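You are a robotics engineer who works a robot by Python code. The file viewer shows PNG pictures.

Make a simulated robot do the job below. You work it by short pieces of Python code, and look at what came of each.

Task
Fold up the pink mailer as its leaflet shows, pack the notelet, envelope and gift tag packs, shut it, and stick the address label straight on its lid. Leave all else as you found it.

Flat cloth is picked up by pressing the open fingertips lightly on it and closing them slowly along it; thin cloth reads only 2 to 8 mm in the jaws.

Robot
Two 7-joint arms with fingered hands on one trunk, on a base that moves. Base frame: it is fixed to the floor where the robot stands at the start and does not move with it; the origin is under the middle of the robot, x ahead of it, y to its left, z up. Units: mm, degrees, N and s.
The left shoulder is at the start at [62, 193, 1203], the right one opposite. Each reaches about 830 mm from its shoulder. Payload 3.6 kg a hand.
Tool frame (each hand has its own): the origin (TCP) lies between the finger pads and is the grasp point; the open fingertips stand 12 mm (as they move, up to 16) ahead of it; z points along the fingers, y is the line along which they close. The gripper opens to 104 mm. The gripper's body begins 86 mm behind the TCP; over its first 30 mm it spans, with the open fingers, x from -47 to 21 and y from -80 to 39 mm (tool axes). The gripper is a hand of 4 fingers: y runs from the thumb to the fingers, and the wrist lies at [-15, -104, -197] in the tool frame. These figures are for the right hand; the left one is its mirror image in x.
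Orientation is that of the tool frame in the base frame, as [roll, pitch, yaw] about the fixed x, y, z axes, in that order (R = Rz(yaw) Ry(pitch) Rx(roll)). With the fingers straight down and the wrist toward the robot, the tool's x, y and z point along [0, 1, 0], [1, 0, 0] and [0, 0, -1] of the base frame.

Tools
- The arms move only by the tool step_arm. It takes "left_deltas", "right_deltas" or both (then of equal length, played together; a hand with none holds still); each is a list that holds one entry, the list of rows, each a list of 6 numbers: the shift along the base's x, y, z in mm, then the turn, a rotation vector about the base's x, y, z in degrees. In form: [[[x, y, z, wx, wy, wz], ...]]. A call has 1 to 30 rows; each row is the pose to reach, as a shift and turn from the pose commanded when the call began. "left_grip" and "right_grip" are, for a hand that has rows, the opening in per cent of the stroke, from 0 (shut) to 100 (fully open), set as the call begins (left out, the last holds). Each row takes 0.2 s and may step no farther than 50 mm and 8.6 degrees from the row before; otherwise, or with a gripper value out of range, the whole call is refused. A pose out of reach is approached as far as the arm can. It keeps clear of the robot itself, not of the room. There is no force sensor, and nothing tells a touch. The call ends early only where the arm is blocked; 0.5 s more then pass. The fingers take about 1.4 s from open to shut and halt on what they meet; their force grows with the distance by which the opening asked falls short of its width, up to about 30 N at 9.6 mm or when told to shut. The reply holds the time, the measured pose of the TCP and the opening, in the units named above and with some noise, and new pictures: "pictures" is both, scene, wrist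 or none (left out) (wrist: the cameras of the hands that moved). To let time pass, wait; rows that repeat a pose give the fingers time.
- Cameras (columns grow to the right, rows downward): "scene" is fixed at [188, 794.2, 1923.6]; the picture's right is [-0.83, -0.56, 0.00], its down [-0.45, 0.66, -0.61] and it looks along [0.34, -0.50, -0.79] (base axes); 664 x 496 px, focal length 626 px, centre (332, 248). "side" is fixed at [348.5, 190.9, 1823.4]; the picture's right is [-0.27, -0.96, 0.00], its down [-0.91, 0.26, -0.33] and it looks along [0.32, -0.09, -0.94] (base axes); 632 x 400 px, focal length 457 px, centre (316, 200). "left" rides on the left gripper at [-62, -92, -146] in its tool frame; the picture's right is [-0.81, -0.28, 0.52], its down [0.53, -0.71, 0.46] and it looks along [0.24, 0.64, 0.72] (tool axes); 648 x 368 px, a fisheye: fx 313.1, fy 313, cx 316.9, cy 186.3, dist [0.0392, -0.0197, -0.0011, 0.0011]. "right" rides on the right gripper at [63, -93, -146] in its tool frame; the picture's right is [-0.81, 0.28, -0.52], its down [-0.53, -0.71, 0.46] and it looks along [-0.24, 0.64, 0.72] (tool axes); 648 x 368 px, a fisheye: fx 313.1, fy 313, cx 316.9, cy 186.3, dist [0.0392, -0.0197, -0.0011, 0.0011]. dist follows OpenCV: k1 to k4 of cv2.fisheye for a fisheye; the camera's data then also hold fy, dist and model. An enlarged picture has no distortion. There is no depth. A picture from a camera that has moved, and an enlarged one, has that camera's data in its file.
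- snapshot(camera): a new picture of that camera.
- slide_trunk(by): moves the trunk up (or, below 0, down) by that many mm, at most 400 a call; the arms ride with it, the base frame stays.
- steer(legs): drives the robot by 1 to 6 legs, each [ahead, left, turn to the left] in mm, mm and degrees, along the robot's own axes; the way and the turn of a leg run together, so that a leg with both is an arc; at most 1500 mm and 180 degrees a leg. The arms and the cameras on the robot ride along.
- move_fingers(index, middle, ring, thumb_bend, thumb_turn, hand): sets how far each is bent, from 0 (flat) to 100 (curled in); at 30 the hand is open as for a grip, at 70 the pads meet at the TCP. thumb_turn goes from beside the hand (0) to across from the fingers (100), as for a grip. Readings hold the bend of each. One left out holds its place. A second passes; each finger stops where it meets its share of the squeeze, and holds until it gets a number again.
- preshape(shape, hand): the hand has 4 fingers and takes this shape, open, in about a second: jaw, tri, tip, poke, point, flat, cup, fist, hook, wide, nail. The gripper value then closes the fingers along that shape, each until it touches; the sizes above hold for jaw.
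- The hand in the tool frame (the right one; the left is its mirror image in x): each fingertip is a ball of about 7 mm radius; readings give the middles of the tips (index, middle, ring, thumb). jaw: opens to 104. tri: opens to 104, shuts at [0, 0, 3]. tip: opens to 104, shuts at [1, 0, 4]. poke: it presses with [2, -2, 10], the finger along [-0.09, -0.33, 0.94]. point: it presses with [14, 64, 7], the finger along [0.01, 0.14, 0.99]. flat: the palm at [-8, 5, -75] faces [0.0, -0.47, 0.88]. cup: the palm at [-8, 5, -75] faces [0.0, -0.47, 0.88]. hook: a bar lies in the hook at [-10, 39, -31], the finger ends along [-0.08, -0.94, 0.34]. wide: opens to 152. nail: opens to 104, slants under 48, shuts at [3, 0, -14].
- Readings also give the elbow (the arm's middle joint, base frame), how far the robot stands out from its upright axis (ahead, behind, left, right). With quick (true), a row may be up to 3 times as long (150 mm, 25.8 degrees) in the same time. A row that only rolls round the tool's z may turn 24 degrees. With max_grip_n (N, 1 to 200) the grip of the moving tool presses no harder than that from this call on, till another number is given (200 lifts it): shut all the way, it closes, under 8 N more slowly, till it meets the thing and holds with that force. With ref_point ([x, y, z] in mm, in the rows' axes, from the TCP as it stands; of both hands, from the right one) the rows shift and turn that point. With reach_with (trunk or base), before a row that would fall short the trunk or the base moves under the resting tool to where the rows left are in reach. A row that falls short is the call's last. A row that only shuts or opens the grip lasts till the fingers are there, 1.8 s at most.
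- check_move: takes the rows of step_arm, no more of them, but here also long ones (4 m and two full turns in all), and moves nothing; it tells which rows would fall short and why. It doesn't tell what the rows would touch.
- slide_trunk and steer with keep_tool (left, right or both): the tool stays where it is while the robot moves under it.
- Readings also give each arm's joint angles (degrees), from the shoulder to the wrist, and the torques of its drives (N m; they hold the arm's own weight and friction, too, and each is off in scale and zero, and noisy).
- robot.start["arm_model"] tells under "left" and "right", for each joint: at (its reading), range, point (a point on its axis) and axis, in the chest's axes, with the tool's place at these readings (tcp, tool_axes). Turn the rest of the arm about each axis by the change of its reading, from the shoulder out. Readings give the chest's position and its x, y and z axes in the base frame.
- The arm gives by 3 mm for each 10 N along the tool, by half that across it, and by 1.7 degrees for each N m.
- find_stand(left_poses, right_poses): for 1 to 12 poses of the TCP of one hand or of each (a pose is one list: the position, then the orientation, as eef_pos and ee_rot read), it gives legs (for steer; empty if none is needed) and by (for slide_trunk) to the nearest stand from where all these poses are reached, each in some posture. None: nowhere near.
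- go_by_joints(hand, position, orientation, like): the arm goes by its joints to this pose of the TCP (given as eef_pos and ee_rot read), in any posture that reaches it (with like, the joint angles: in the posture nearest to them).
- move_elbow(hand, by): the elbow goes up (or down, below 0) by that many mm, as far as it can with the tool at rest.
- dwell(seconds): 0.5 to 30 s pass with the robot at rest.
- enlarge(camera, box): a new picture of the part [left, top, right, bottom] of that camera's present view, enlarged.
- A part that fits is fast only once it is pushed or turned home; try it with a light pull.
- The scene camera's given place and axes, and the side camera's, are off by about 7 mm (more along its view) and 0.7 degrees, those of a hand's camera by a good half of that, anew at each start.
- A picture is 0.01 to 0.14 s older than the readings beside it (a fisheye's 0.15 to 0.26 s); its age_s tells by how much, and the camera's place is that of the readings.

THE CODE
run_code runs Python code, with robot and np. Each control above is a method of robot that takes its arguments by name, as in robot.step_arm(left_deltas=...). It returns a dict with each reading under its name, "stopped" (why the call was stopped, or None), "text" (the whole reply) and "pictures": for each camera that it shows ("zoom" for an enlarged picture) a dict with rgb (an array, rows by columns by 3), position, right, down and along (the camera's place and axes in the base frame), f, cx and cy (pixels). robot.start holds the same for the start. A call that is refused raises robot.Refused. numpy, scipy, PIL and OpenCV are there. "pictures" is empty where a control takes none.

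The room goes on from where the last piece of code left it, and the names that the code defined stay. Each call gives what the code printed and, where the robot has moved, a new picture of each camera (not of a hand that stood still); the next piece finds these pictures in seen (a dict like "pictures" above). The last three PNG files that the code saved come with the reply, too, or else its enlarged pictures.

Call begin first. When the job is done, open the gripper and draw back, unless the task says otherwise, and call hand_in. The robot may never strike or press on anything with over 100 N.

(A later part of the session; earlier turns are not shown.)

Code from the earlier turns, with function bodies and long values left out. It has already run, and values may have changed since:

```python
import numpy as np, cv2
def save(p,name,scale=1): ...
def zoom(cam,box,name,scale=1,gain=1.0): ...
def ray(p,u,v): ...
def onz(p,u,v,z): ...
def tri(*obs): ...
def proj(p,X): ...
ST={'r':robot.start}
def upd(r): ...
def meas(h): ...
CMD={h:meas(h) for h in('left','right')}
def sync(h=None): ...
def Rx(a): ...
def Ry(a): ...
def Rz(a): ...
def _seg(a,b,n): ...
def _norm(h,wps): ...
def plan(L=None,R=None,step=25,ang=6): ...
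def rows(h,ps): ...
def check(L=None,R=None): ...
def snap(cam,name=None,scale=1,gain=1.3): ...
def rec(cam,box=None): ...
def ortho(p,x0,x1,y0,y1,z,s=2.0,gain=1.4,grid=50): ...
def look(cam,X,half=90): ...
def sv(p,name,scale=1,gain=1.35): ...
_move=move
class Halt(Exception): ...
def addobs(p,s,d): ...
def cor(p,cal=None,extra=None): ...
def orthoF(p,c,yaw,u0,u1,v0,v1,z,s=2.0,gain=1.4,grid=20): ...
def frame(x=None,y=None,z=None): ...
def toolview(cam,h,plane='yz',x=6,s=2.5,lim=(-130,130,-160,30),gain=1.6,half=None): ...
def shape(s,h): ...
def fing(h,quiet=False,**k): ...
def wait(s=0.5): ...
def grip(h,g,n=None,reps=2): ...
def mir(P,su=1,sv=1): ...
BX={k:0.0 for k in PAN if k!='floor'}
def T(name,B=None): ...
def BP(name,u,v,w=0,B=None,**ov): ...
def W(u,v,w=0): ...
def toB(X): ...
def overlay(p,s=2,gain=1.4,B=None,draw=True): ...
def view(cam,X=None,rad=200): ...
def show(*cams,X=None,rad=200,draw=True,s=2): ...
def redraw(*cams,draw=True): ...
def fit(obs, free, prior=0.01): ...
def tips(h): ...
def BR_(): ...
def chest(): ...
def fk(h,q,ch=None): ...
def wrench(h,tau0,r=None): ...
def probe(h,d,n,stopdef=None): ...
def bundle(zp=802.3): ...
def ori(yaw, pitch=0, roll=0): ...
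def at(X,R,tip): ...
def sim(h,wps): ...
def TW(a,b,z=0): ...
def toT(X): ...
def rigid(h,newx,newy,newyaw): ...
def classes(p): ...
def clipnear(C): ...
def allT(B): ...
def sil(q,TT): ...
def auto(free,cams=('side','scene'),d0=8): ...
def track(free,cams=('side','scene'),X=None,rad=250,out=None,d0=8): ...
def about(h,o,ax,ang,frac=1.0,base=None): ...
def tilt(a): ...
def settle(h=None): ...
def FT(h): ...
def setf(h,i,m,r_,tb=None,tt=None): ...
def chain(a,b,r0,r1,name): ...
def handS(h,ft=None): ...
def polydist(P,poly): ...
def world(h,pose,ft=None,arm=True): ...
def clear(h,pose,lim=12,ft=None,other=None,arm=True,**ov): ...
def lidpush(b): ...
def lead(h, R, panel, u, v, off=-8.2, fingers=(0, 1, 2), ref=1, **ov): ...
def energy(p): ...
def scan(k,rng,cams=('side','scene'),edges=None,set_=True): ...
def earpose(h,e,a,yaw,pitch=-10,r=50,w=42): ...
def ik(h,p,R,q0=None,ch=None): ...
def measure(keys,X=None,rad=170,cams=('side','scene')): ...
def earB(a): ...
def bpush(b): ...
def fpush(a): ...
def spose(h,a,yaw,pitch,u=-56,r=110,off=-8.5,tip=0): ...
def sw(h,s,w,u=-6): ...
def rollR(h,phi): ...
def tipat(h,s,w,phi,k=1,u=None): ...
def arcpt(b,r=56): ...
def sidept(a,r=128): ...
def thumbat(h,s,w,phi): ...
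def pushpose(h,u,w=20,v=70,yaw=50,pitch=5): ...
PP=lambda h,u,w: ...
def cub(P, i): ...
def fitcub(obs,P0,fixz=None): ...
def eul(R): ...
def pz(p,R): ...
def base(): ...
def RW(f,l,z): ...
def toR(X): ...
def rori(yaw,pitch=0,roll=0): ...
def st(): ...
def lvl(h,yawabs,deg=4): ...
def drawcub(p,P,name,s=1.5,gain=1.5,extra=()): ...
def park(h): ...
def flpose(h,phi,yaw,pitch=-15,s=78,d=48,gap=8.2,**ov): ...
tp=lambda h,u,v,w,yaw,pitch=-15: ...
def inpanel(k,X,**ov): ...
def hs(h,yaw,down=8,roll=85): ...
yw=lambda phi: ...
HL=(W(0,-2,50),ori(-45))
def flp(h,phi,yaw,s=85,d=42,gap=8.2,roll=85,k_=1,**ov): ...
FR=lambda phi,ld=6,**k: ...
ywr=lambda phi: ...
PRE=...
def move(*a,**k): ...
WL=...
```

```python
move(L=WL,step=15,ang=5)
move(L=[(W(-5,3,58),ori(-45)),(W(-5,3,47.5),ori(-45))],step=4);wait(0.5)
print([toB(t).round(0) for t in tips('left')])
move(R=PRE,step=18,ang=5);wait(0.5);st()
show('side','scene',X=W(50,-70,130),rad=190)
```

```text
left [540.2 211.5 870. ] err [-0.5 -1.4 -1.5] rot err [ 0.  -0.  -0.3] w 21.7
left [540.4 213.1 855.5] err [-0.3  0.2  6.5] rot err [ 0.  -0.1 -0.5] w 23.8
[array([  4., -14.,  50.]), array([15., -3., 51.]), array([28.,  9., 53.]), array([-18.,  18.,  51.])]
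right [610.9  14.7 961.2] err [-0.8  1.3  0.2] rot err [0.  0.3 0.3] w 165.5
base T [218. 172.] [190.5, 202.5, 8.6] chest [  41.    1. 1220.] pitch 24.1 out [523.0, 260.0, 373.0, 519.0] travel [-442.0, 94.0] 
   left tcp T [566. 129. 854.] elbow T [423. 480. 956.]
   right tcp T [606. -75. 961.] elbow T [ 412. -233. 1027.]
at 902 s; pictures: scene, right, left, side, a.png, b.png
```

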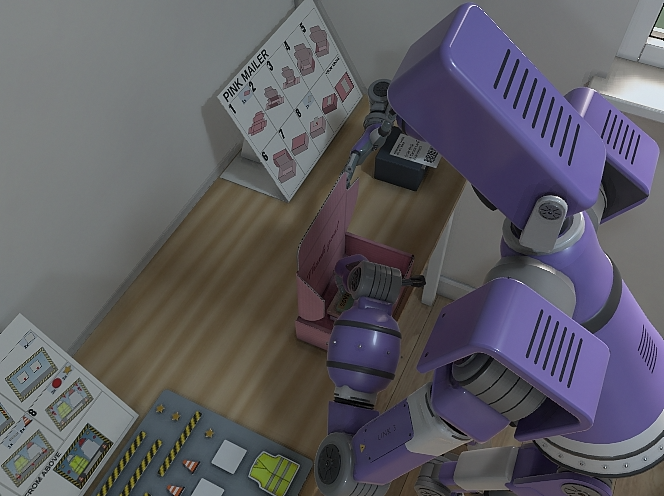

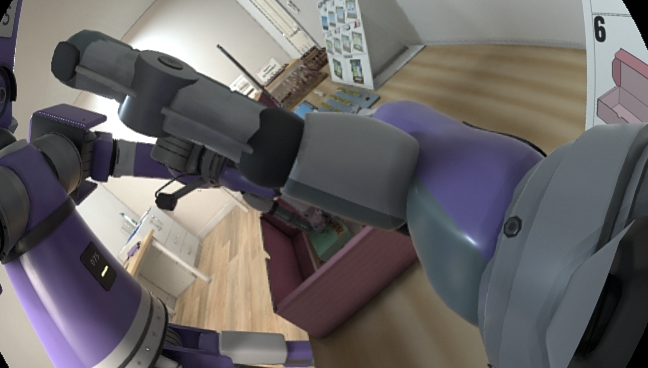

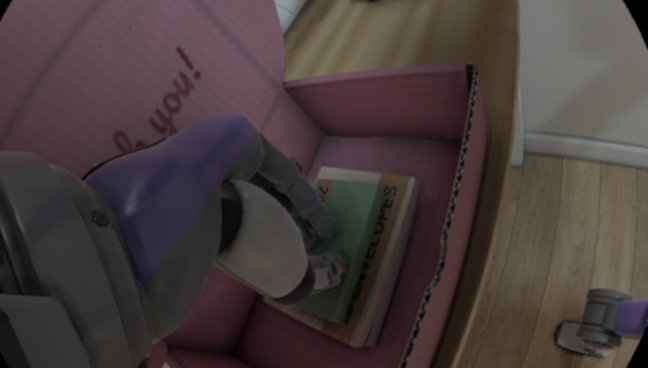

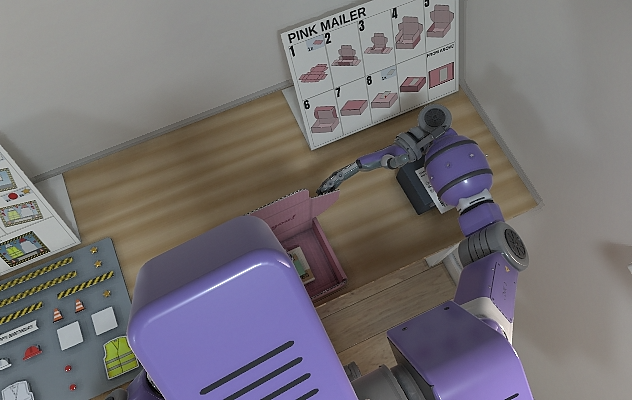

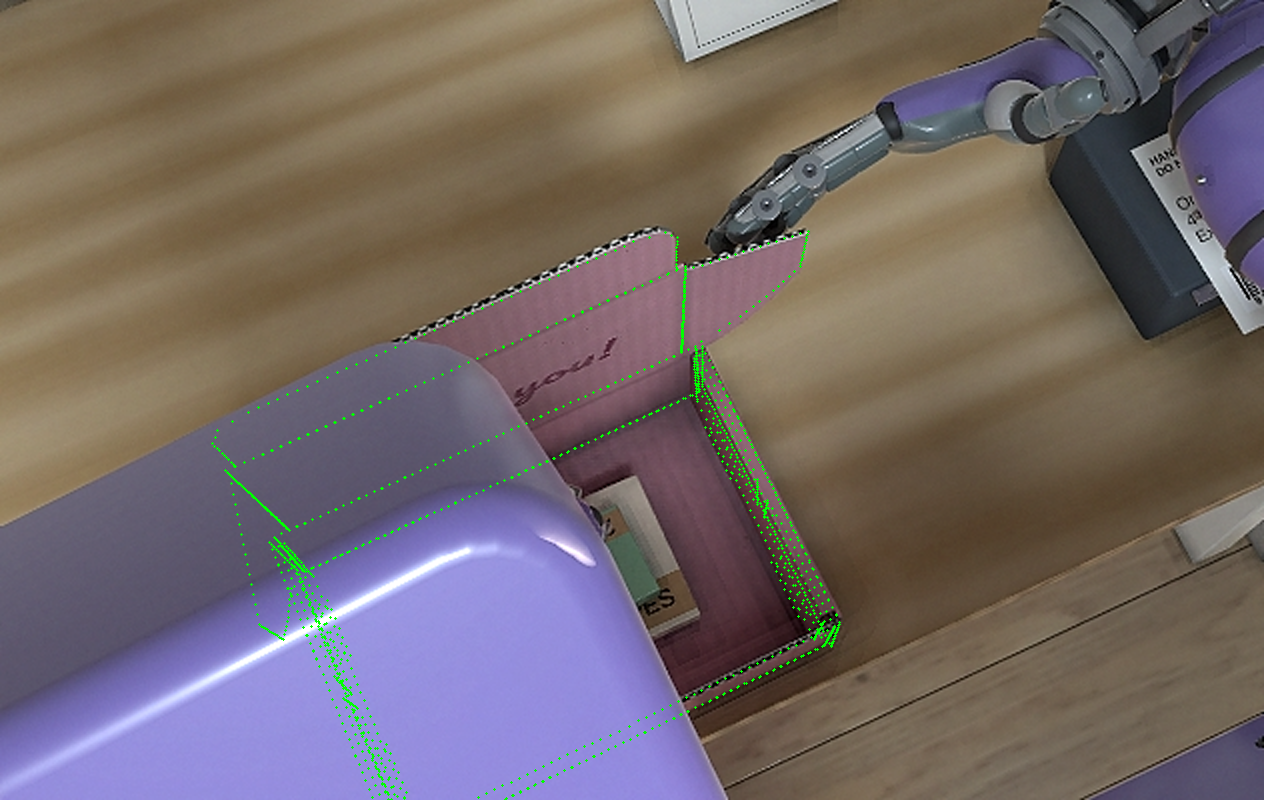

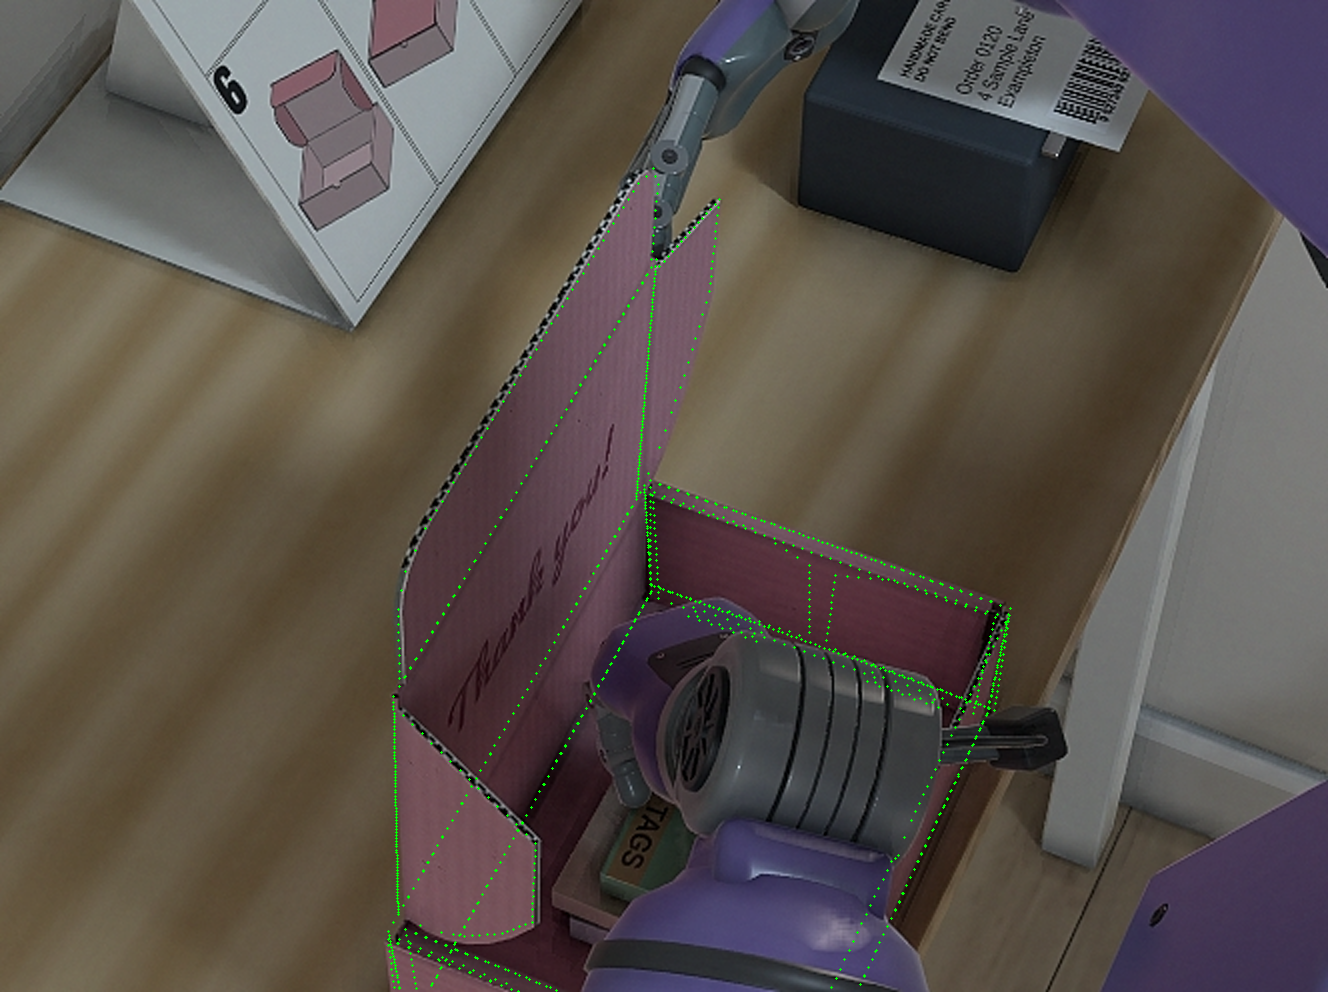

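```python
ldf=lambda a: np.interp(a,[-10,0,30,60,90],[6,6,14,12,8])
move(R=[FR(a,ldf(a)) for a in range(-18,49,6)],step=7);wait(0.5)
BX.update(flR=45,lid=14);track(['lid','flR'],X=W(40,-50,130),rad=200,d0=4)
print([(inpanel('flR',t)-[147.5,-107,0]).round(0) for t in tips('right')[:3]],FT('right')[:3])
```

```text
right [528.1  32.3 954.9] err [-1.3 -0.7  0.4] rot err [-0.2 -0.1 -0.3] w 165.1
auto {'x': 546.3, 'y': 209.7, 'yaw': 10.2, 'lid': 14.9, 'flR': 52.9} 2676 T [571.2 127.3]
[array([104., -44., -12.]), array([ 82., -38., -12.]), array([ 64., -61., -10.])] [[  9.6  84.6 -12.5]
 [-10.7  93.7  -7.6]
 [-32.6  74.9  -6.7]]
at 906 s; pictures: scene, right, side, a.png, b.png
```

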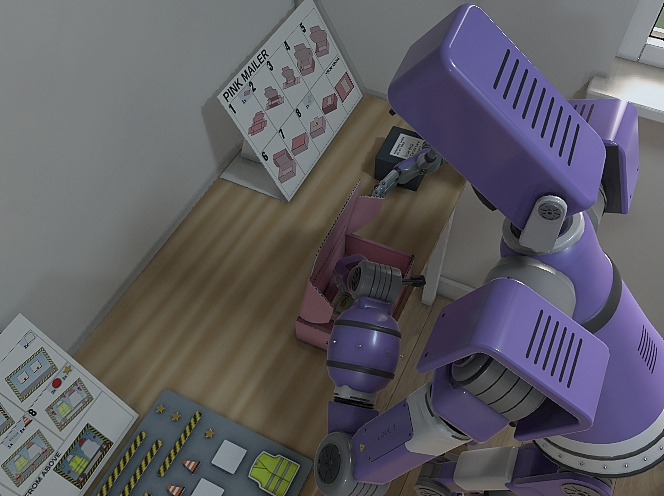

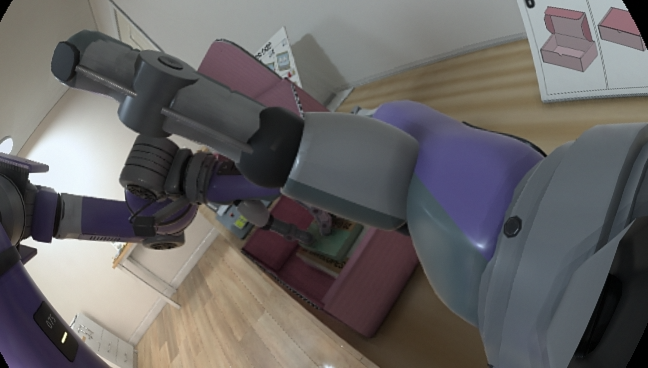

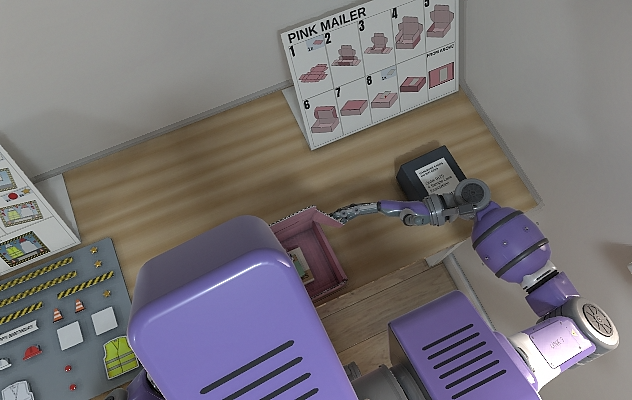

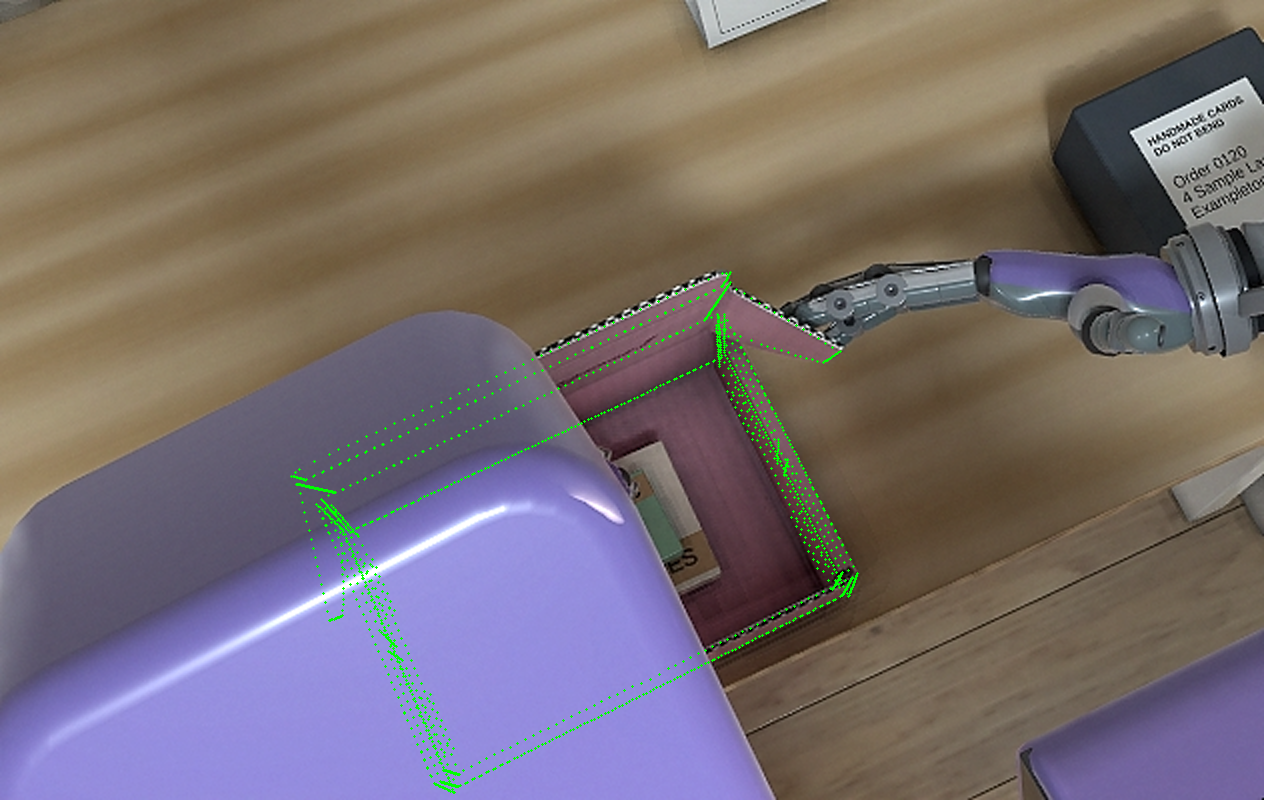

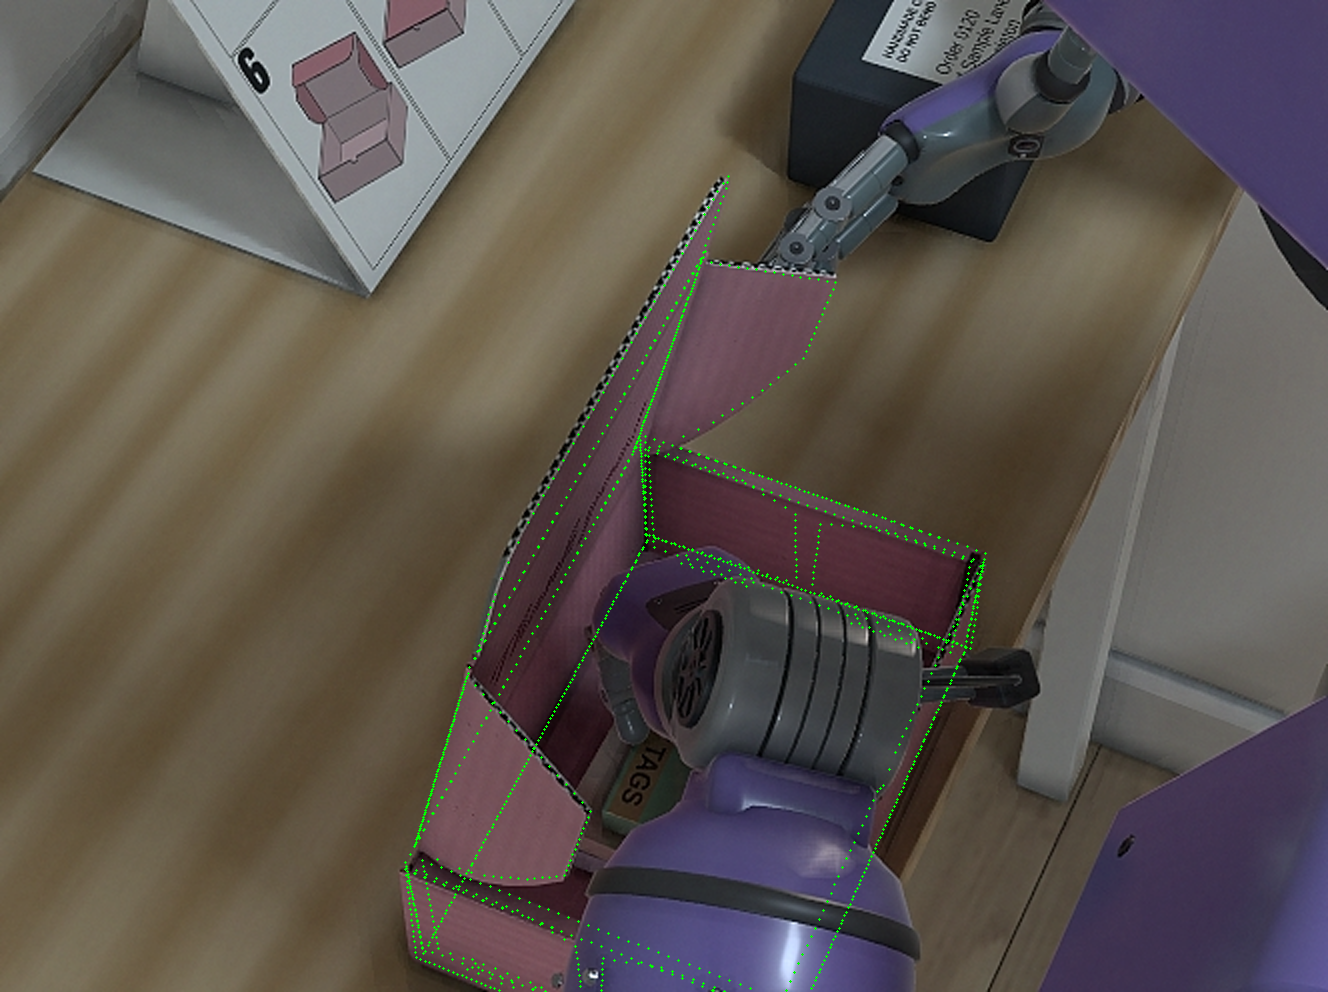

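```python
for a in(90,113): clear('right',FR(a,8),lim=15,other=meas('left'),flR=a,lid=8)
move(R=[FR(a,np.interp(a,[50,90],[14,8])) for a in range(54,115,5)],step=6);wait(0.5)
BX.update(flR=112,lid=8);track(['lid','flR'],X=W(40,-50,130),rad=200,d0=3)
print([(inpanel('flR',t)-[147.5,-107,0]).round(0) for t in tips('right')[:3]],FT('right')[:3])
```

```text
flR:middle3 0 | flR:index3 0 | flR:ring3 6 | flR:index2 12
flR:middle3 -0 | flR:index3 2 | flR:ring3 11
right [501.  115.2 956.1] err [-1.3 -1.9  0.2] rot err [-0.  -0.4 -0.2] w 165.6
auto {'x': 546.9, 'y': 210.1, 'yaw': 10.2, 'lid': 5.2, 'flR': 111.4} 2576 T [571.8 127.7]
[array([103., -45., -17.]), array([ 80., -42., -12.]), array([ 60., -65., -20.])] [[ 11.   90.5 -19.3]
 [-10.1  95.9  -9.8]
 [-30.6  70.9  -5.5]]
at 913 s; pictures: scene, right, side, a.png, b.png
```

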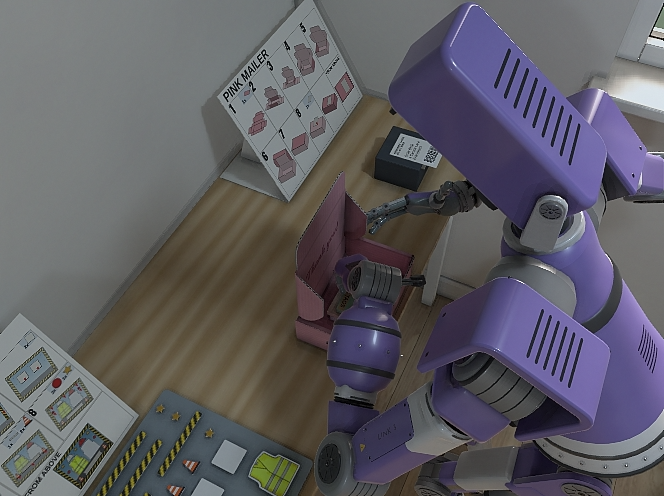

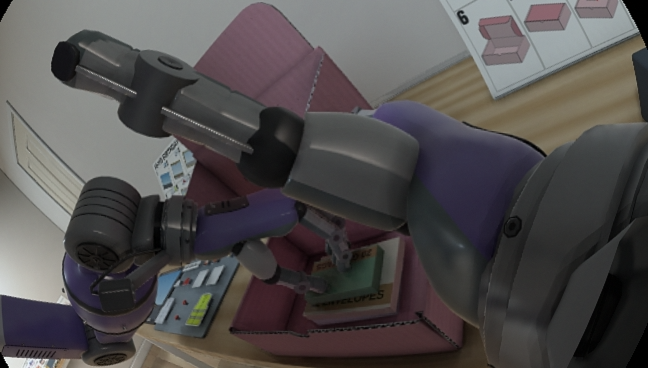

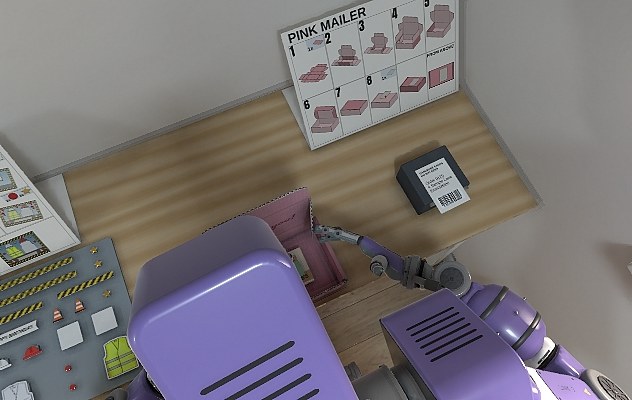

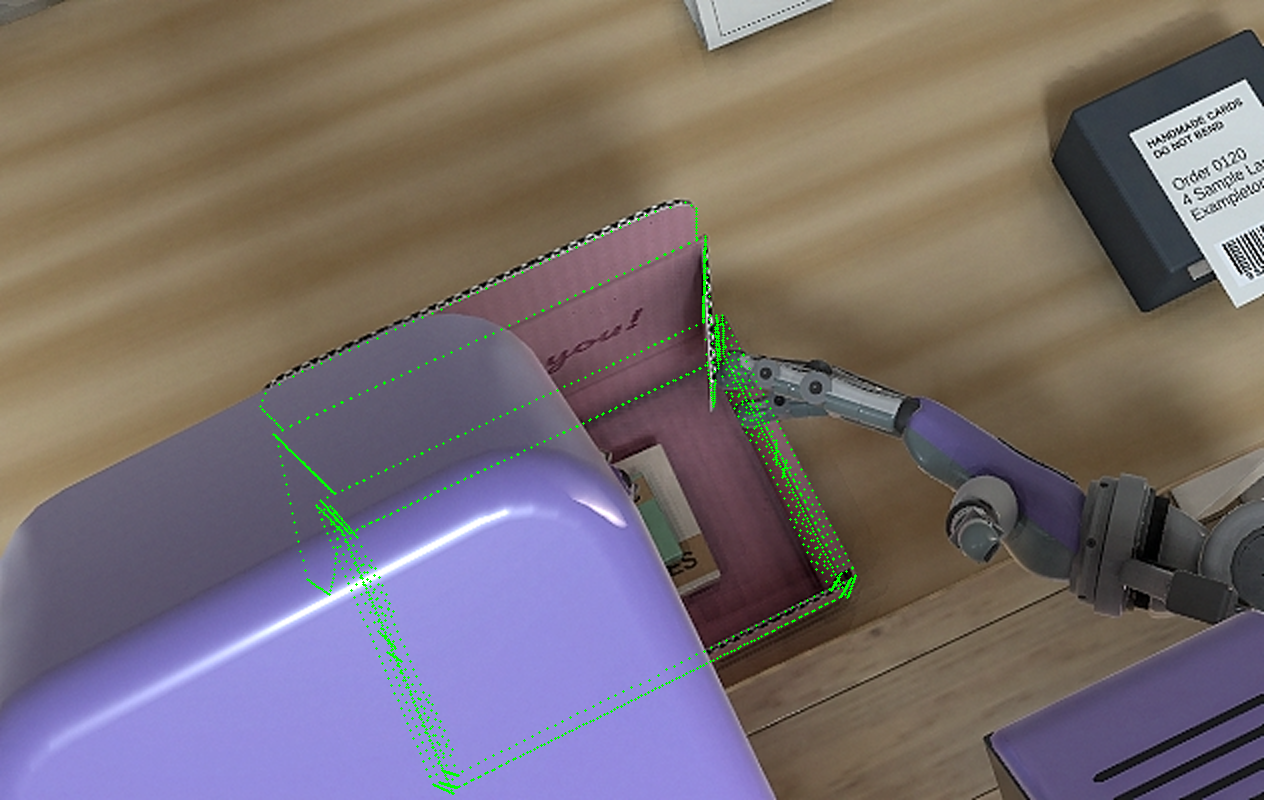

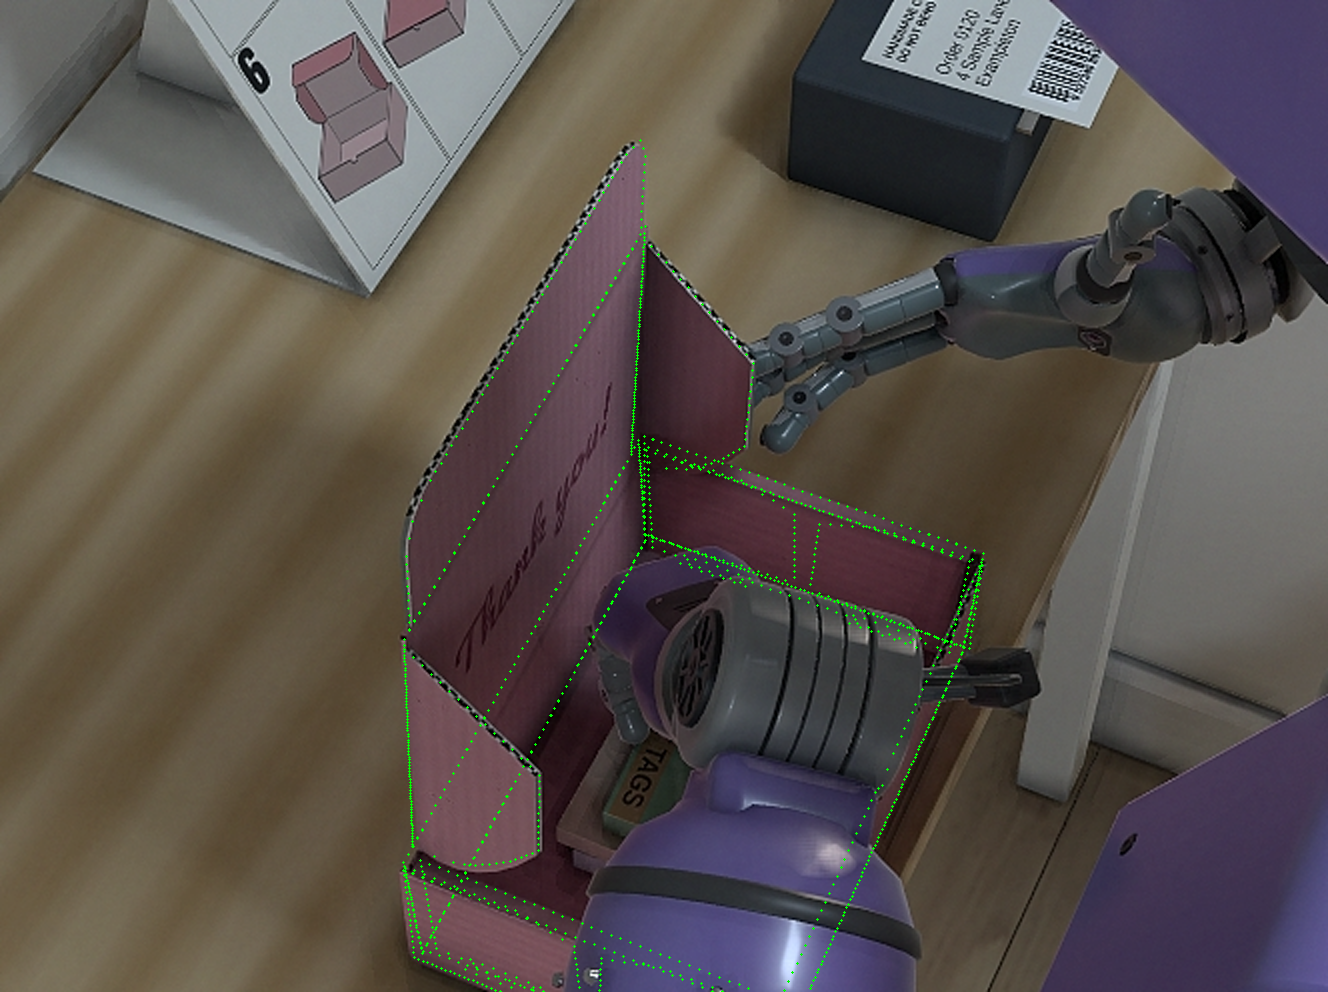

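```python
move(R=[FR(118,7)],step=4);wait(0.5)
move(R=[FR(a,7) for a in range(110,55,-10)]+[FR(60,7,gap=35)],step=10)
p0,R0=CMD['left'];move(L=[(p0+[0,0,16],R0)],step=5)
track(['lid','flR'],X=W(40,-50,130),rad=200,d0=8,out=[])
WL2=[(W(-8,3,75),ori(-45)),(W(-38,15,97),ori(-62)),(W(-55,100,98),ori(-82)),(W(-50,200,100),ori(-82))]
for w in WL2: clear('left',w,lim=20)
move(L=WL2,step=15,ang=5)
upd(robot.steer(legs=[[-100,0,0]]));sync();st()
track(['lid','flR','flL'],X=W(40,0,130),rad=200,d0=3)
```

```text
right [500.2 124.6 955.5] err [-1.7  0.  -0.1] rot err [ 0.  -0.1 -0.2] w 166.6
right [536.   26.9 948.8] err [-1.5  0.3 -0.8] rot err [-0.1 -0.1 -0.2] w 165.3
left [539.7 213.8 864.3] err [-1.   0.9 -0.7] rot err [-0.  -0.2 -0.5] w 22.7
auto {'x': 546.1, 'y': 210.2, 'yaw': 10.1, 'lid': 4.4, 'flR': 82.9} 2566 T [571.  127.9]
free
free
SL:thumb3 15 | brL:thumb3 15 | inL:thumb3 16 | eFL:thumb3 18
free
left [460.8 398.4 900.7] err [-1.   0.  -0.8] rot err [ 0.  -0.1 -0.3] w 22.8
base T [115. 176.] [88.4, 190.8, 8.5] chest [  41.   -2. 1221.] pitch 24.1 out [417.0, 260.0, 558.0, 529.0] travel [-442.0, 94.0] 
   left tcp T [412. 326. 900.] elbow T [ 235.  662. 1128.]
   right tcp T [433. -52. 950.] elbow T [ 127. -272. 1034.]
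auto {'x': 546.1, 'y': 210.5, 'yaw': 10.0, 'lid': 4.5, 'flR': 83.9, 'flL': 76.5} 6729 T [571.  128.1]
at 925 s; pictures: scene, right, left, side, a.png, b.png
```

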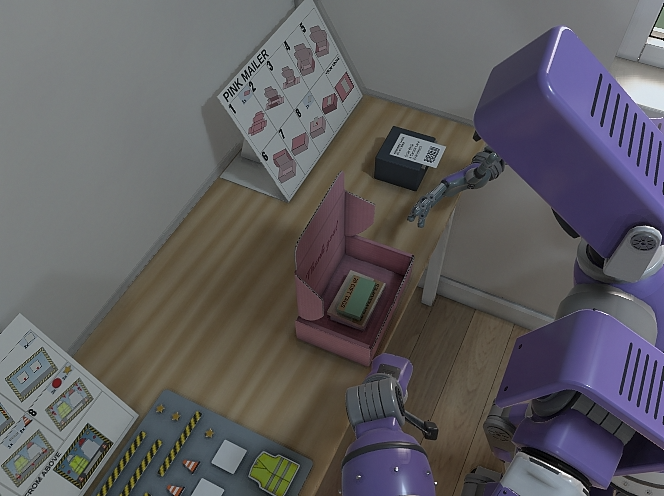

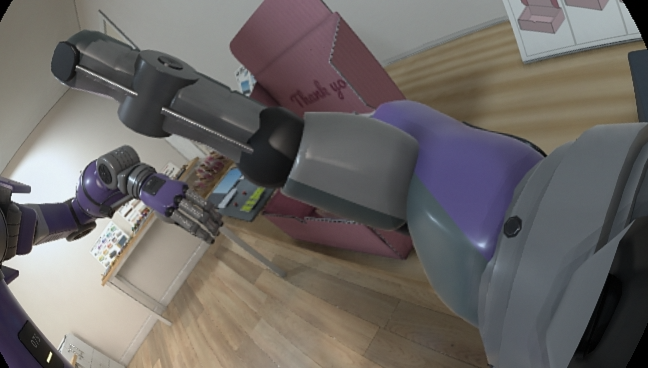

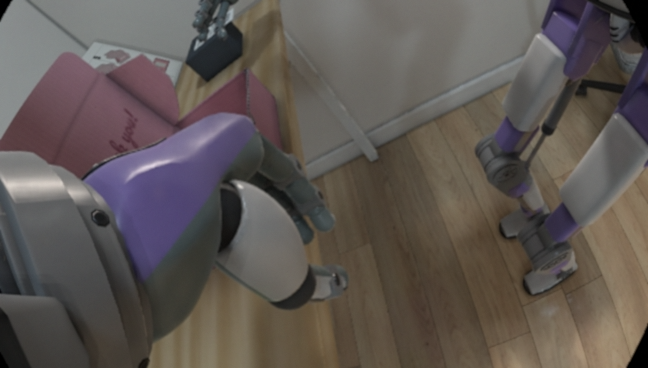

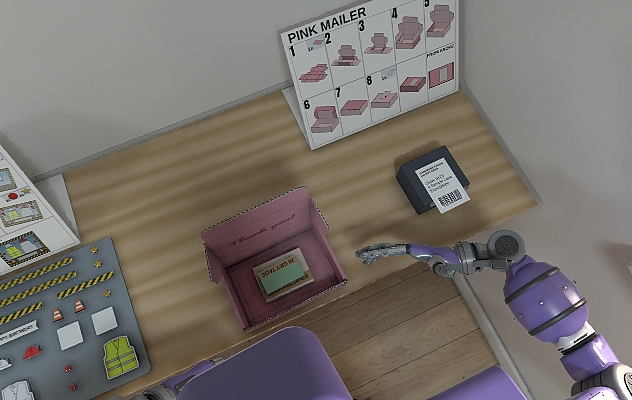

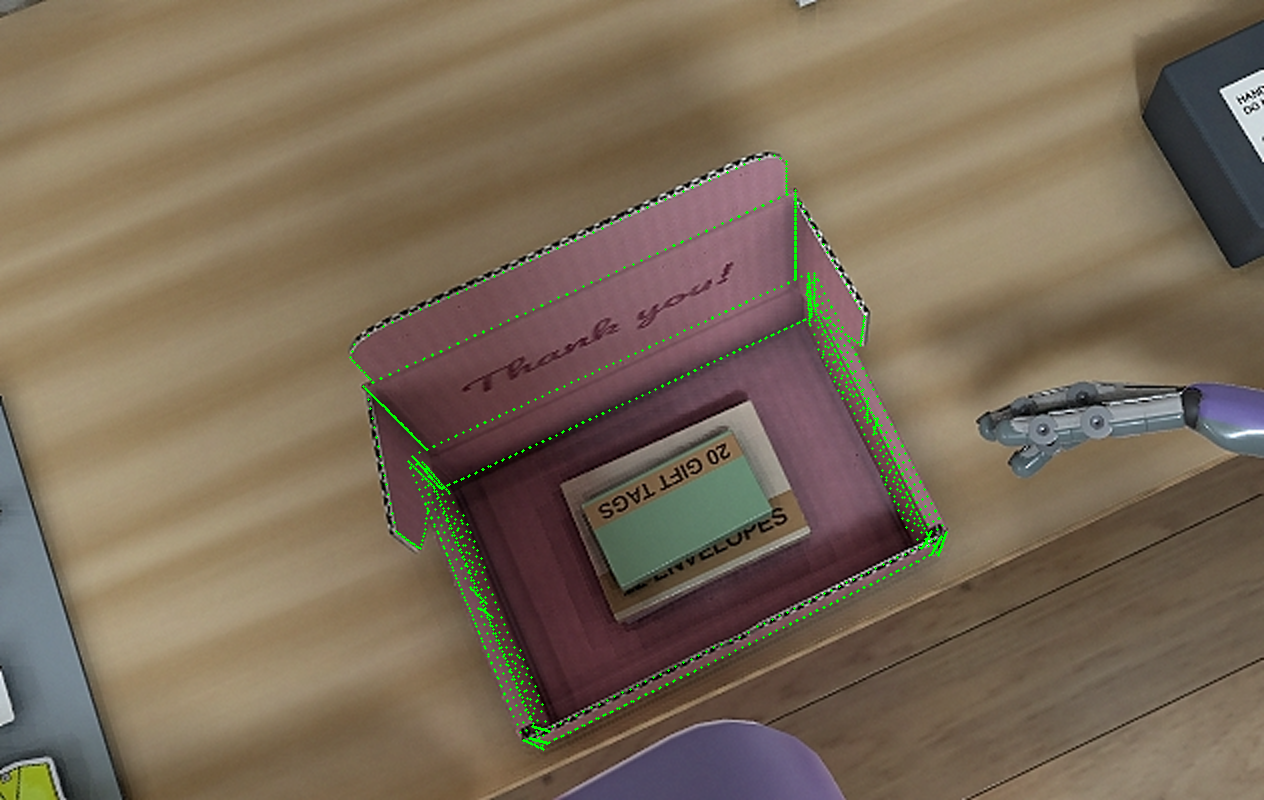

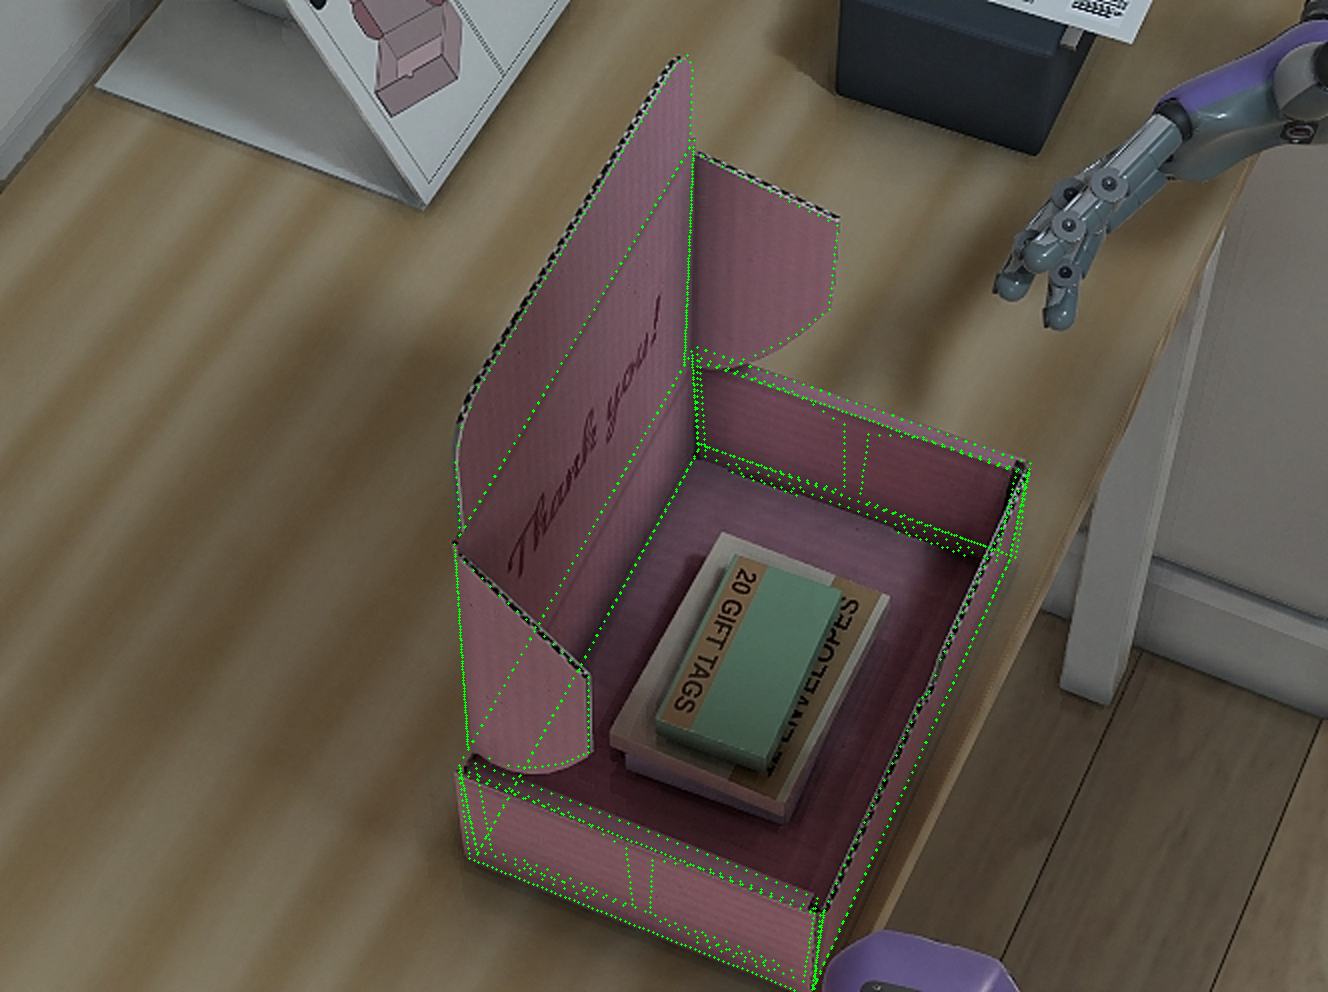

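```python
def tkp(th,ld,dl,s=42,v0=3,dz=0):
    R=ori(0,-(ld-2.75+th)+dl)
    return at(BP('tuck',296.5+s,v0,0,tuck=th,lid=ld)+[0,0,dz],R,[0,0,3.5])
ldt=lambda th: np.interp(th,[0,15,105],[4.5,6,-6]);dlt_=lambda th: np.interp(th,[0,25,105],[-6,-12,18])
move(R=[(W(-110,-150,200),hs('right',45,15,35)),(W(-70,-100,270),ori(20,-20))],step=25,ang=7)
shape('jaw','right');grip('right',40,200,4)
AP=[(W(0,-30,325),ori(0,-15)),tkp(0,4.5,-6,s=90),tkp(0,4.5,-6)]
for w in AP: clear('right',w,lim=25,other=meas('left'))
closed=[[6,8,4],[-11,8,4],[-27,9,0],[0,-9,3]]
TK=[tkp(t,ldt(t),dlt_(t)) for t in(0,25,50,75,105)]
for t,w in zip((0,25,50,75,105),TK): print(t,end=' ');clear('right',w,lim=12,ft=closed,other=meas('left'),tuck=t,lid=ldt(t))
sim('right',AP+TK);r=check(R=AP+TK)
```

```text
right [ 475.3   65.9 1025. ] err [-19.1 -33.9 -46.5] rot err [17.  13.2  9.1] w 165.5
SHORT: ['right hand out of reach, approached as far as the arm can: row 10 (row 10: joint 4 at its end (1 is at the shoulder); short by 14.0 mm and 5.0 degrees)']
Traceback (most recent call last):
  File "code144", line 6, in <module>
    move(R=[(W(-110,-150,200),hs('right',45,15,35)),(W(-70,-100,270),ori(20,-20))],step=25,ang=7)
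    ~~~~^^^^^^^^^^^^^^^^^^^^^^^^^^^^^^^^^^^^^^^^^^^^^^^^^^^^^^^^^^^^^^^^^^^^^^^^^^^^^^^^^^^^^^^^^
  File "code139", line 5, in move
    print('SHORT:',[l for l in t.split('\n') if 'short' in l.lower()]);sync();raise Halt()
                                                                              ^^^^^^^^^^^^
Halt
at 928 s; pictures: scene, right, side
```

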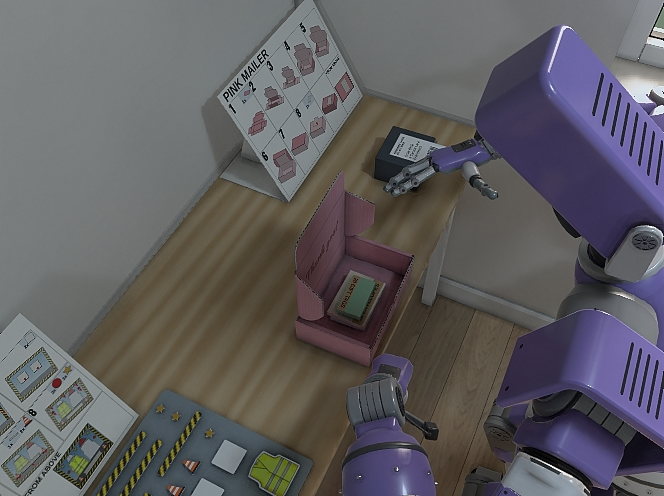

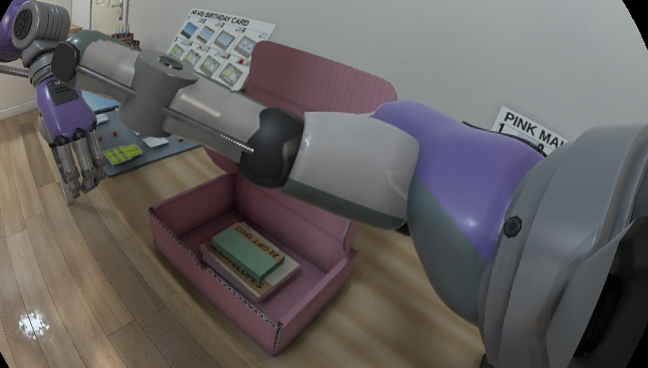

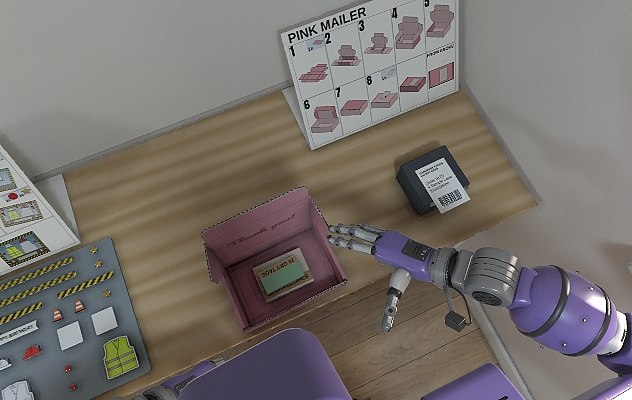

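```python
upd(robot.steer(legs=[[-60,15,0]],keep_tool='right'));sync();st()
shape('jaw','right');grip('right',40,200,4)
AP=[(W(-30,-110,280),ori(15,-15)),(W(10,-30,325),ori(0,-10)),tkp(0,4.5,-6,s=92),tkp(0,4.5,-6)]
for w in AP: clear('right',w,lim=25,other=meas('left'))
closed=[[6,8,4],[-11,8,4],[-27,9,0],[0,-9,3]]
TK=[tkp(t,ldt(t),dlt_(t)) for t in(0,25,50,75,105)]
for t,w in zip((0,25,50,75,105),TK): print(t,end=' ');clear('right',w,lim=12,ft=closed,other=meas('left'),tuck=t,lid=ldt(t))
sim('right',AP+TK);r=check(R=AP+TK)
```

```text
base T [ 55. 184.] [27.0, 190.1, 8.8] chest [  43.    2. 1221.] pitch 24.0 out [522.0, 260.0, 558.0, 571.0] travel [-444.0, 93.0] 
   left tcp T [354. 340. 900.] elbow T [ 179.  676. 1126.]
   right tcp T [ 481.   -6. 1025.] elbow T [ 142. -317. 1206.]
jaw [30.0, 30.0, 30.0, 36.0, 94.0] [[5.9, 58.1, 2.4], [-10.9, 59.7, 4.0], [-27.3, 59.9, 0.1], [6.4, -59.2, 0.7]] 96.4
right w 42.1 [54.0, 54.0, 54.0, 53.0, 100.0] [[6.3, 28.5, 4.1], [-11.0, 27.3, 4.3], [-27.7, 29.1, 0.3], [0.1, -28.1, 3.3]] 
free
free
free
tuck:middle3 19 | tuck:thumb3 19 | tuck:index3 20 | tuck:ring3 20
0 tuck:index3 -0 | tuck:middle3 -0 | tuck:thumb3 0 | tuck:ring3 0 | tuck:index2 5 | tuck:ring2 11 | tuck:thumb2 12 | tuck:middle2 12
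25 tuck:index3 -0 | tuck:middle3 -0 | tuck:ring3 -0 | tuck:thumb3 0 | tuck:index2 4 | tuck:ring2 9 | tuck:middle2 10
50 tuck:index3 -0 | tuck:middle3 -0 | tuck:thumb3 0 | tuck:ring3 1 | tuck:index2 6 | tuck:thumb2 10 | tuck:ring2 12
75 tuck:index3 -0 | tuck:middle3 -0 | tuck:thumb3 0 | tuck:ring3 1 | tuck:thumb2 7 | tuck:index2 8
105 tuck:index3 -1 | tuck:middle3 -1 | tuck:thumb3 -0 | tuck:ring3 1 | tuck:thumb2 3 | tuck:index2 9
[-19. 118.  43. 134.  51. -45.  74.] 0.0 elbow [ 282.1 -232.7 1319.2] wrist [ 404.1   19.1 1245. ]
[-20. 145.  54. 120.  68. -59.  91.] 0.0 elbow [ 338.9 -115.8 1393.3] wrist [ 428.6  144.1 1302.6]
[  93.   19.  -45.  102.   32. -104.   47.] 0.0 elbow [ 413.8  -27.9 1122.3] wrist [ 490.5  188.5 1298.7]
[ 87.  21. -47. 104.  28. -99.  49.] 0.0 elbow [ 401.9  -38.4 1093.4] wrist [ 492.   188.8 1248.7]
[ 87.  21. -47. 104.  28. -99.  49.] 0.0 elbow [ 401.9  -38.4 1093.4] wrist [ 492.   188.8 1248.7]
[ 72.  30. -57. 125.  -8. -84.  62.] 0.0 elbow [ 355.1  -90.9 1037.3] wrist [ 398.4  172.3 1149.9]
[ 66.  33. -62. 125. -28. -76.  70.] 0.0 elbow [ 331.1 -105.5 1016.6] wrist [ 380.4  169.1 1094. ]
[ 61.  34. -67. 119. -50. -70.  83.] 0.0 elbow [ 312.2 -112.2 1001.5] wrist [ 376.7  168.5 1031.7]
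[ 61.  32. -74. 105. -75. -71. 104.] 0.0 elbow [ 308.6 -102.9  993.1] wrist [393.  171.3 954.2]
every row is in reach
right fingertips at the last pose, as now bent (base frame): [[610.0, 230.0, 1044.0], [613.0, 214.0, 1044.0], [612.0, 197.0, 1046.0], [599.0, 222.0, 989.0]]
at 933 s; pictures: scene, right, left, side
```

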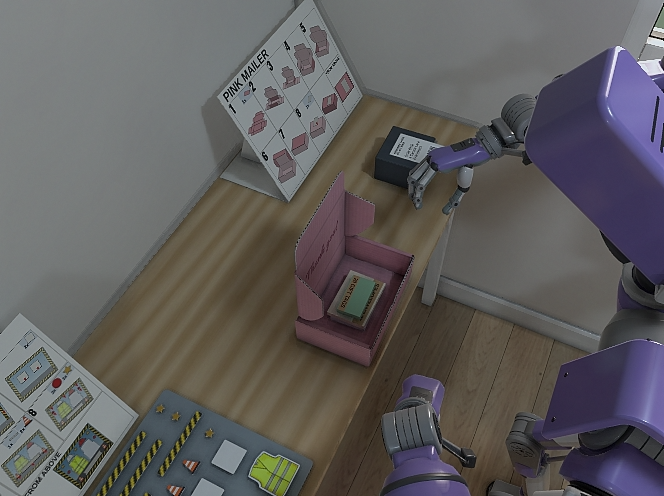

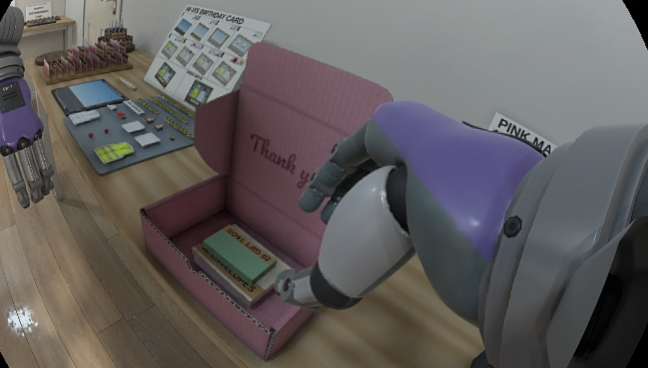

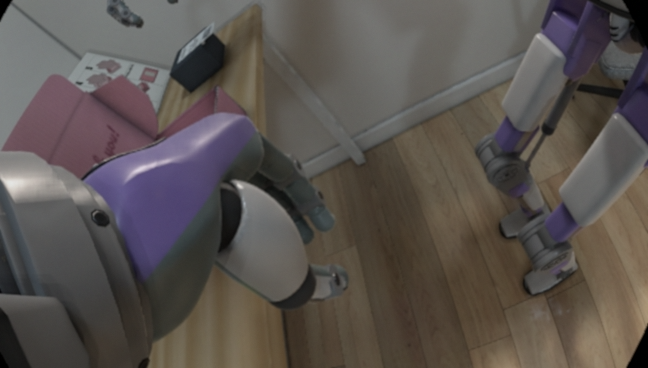

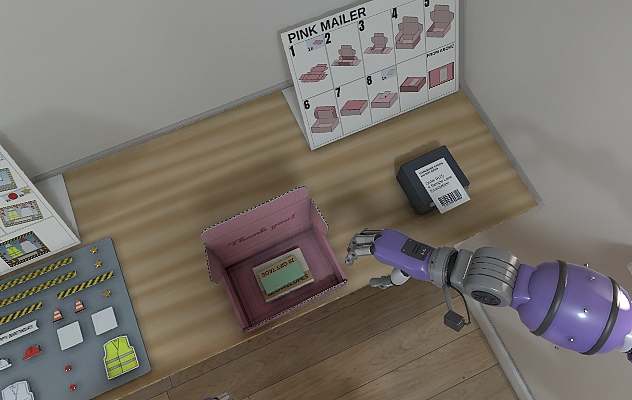

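```python
upd(robot.move_elbow(hand='right',by=-150));print(ST['r']['right_elbow'],ST['r']['right_joint angles'])
move(R=AP[:3],step=20,ang=5);print(ST['r']['right_elbow'],ST['r']['right_joint angles'])
move(R=AP[3:],step=10);wait(0.5)
print([(inpanel('tuck',t)-[296.5,0,0]).round(1) for t in tips('right')])
show('scene','right',X=W(60,0,220),rad=200)
r=check(R=TK)
```

```text
[179.3, -251.2, 1053.4] [21.3, 58.7, 9.0, 131.2, 80.1, -56.4, 13.4]
right [ 616.8  225.9 1117.1] err [ 0.7  0.1 -0.2] rot err [-0.4  0.1  0. ] w 42.1
[417.2, -45.2, 1149.7] [98.2, 23.5, -53.2, 101.8, 38.3, -99.7, 53.3]
right [ 617.6  224.1 1068.5] err [ 0.  -2.   1.2] rot err [-0.3 -0.1 -0.1] w 42.1
[array([ 45.5,   7. , -28.2]), array([ 45.2, -10.3, -27. ]), array([ 49.5, -27. , -28.3]), array([40.4,  0.8, 28.2])]
every row is in reach
right fingertips at the last pose, as now bent (base frame): [[610.0, 230.0, 1044.0], [613.0, 214.0, 1044.0], [612.0, 197.0, 1046.0], [599.0, 222.0, 989.0]]
at 940 s; pictures: scene, right, side, a.png, b.png
```

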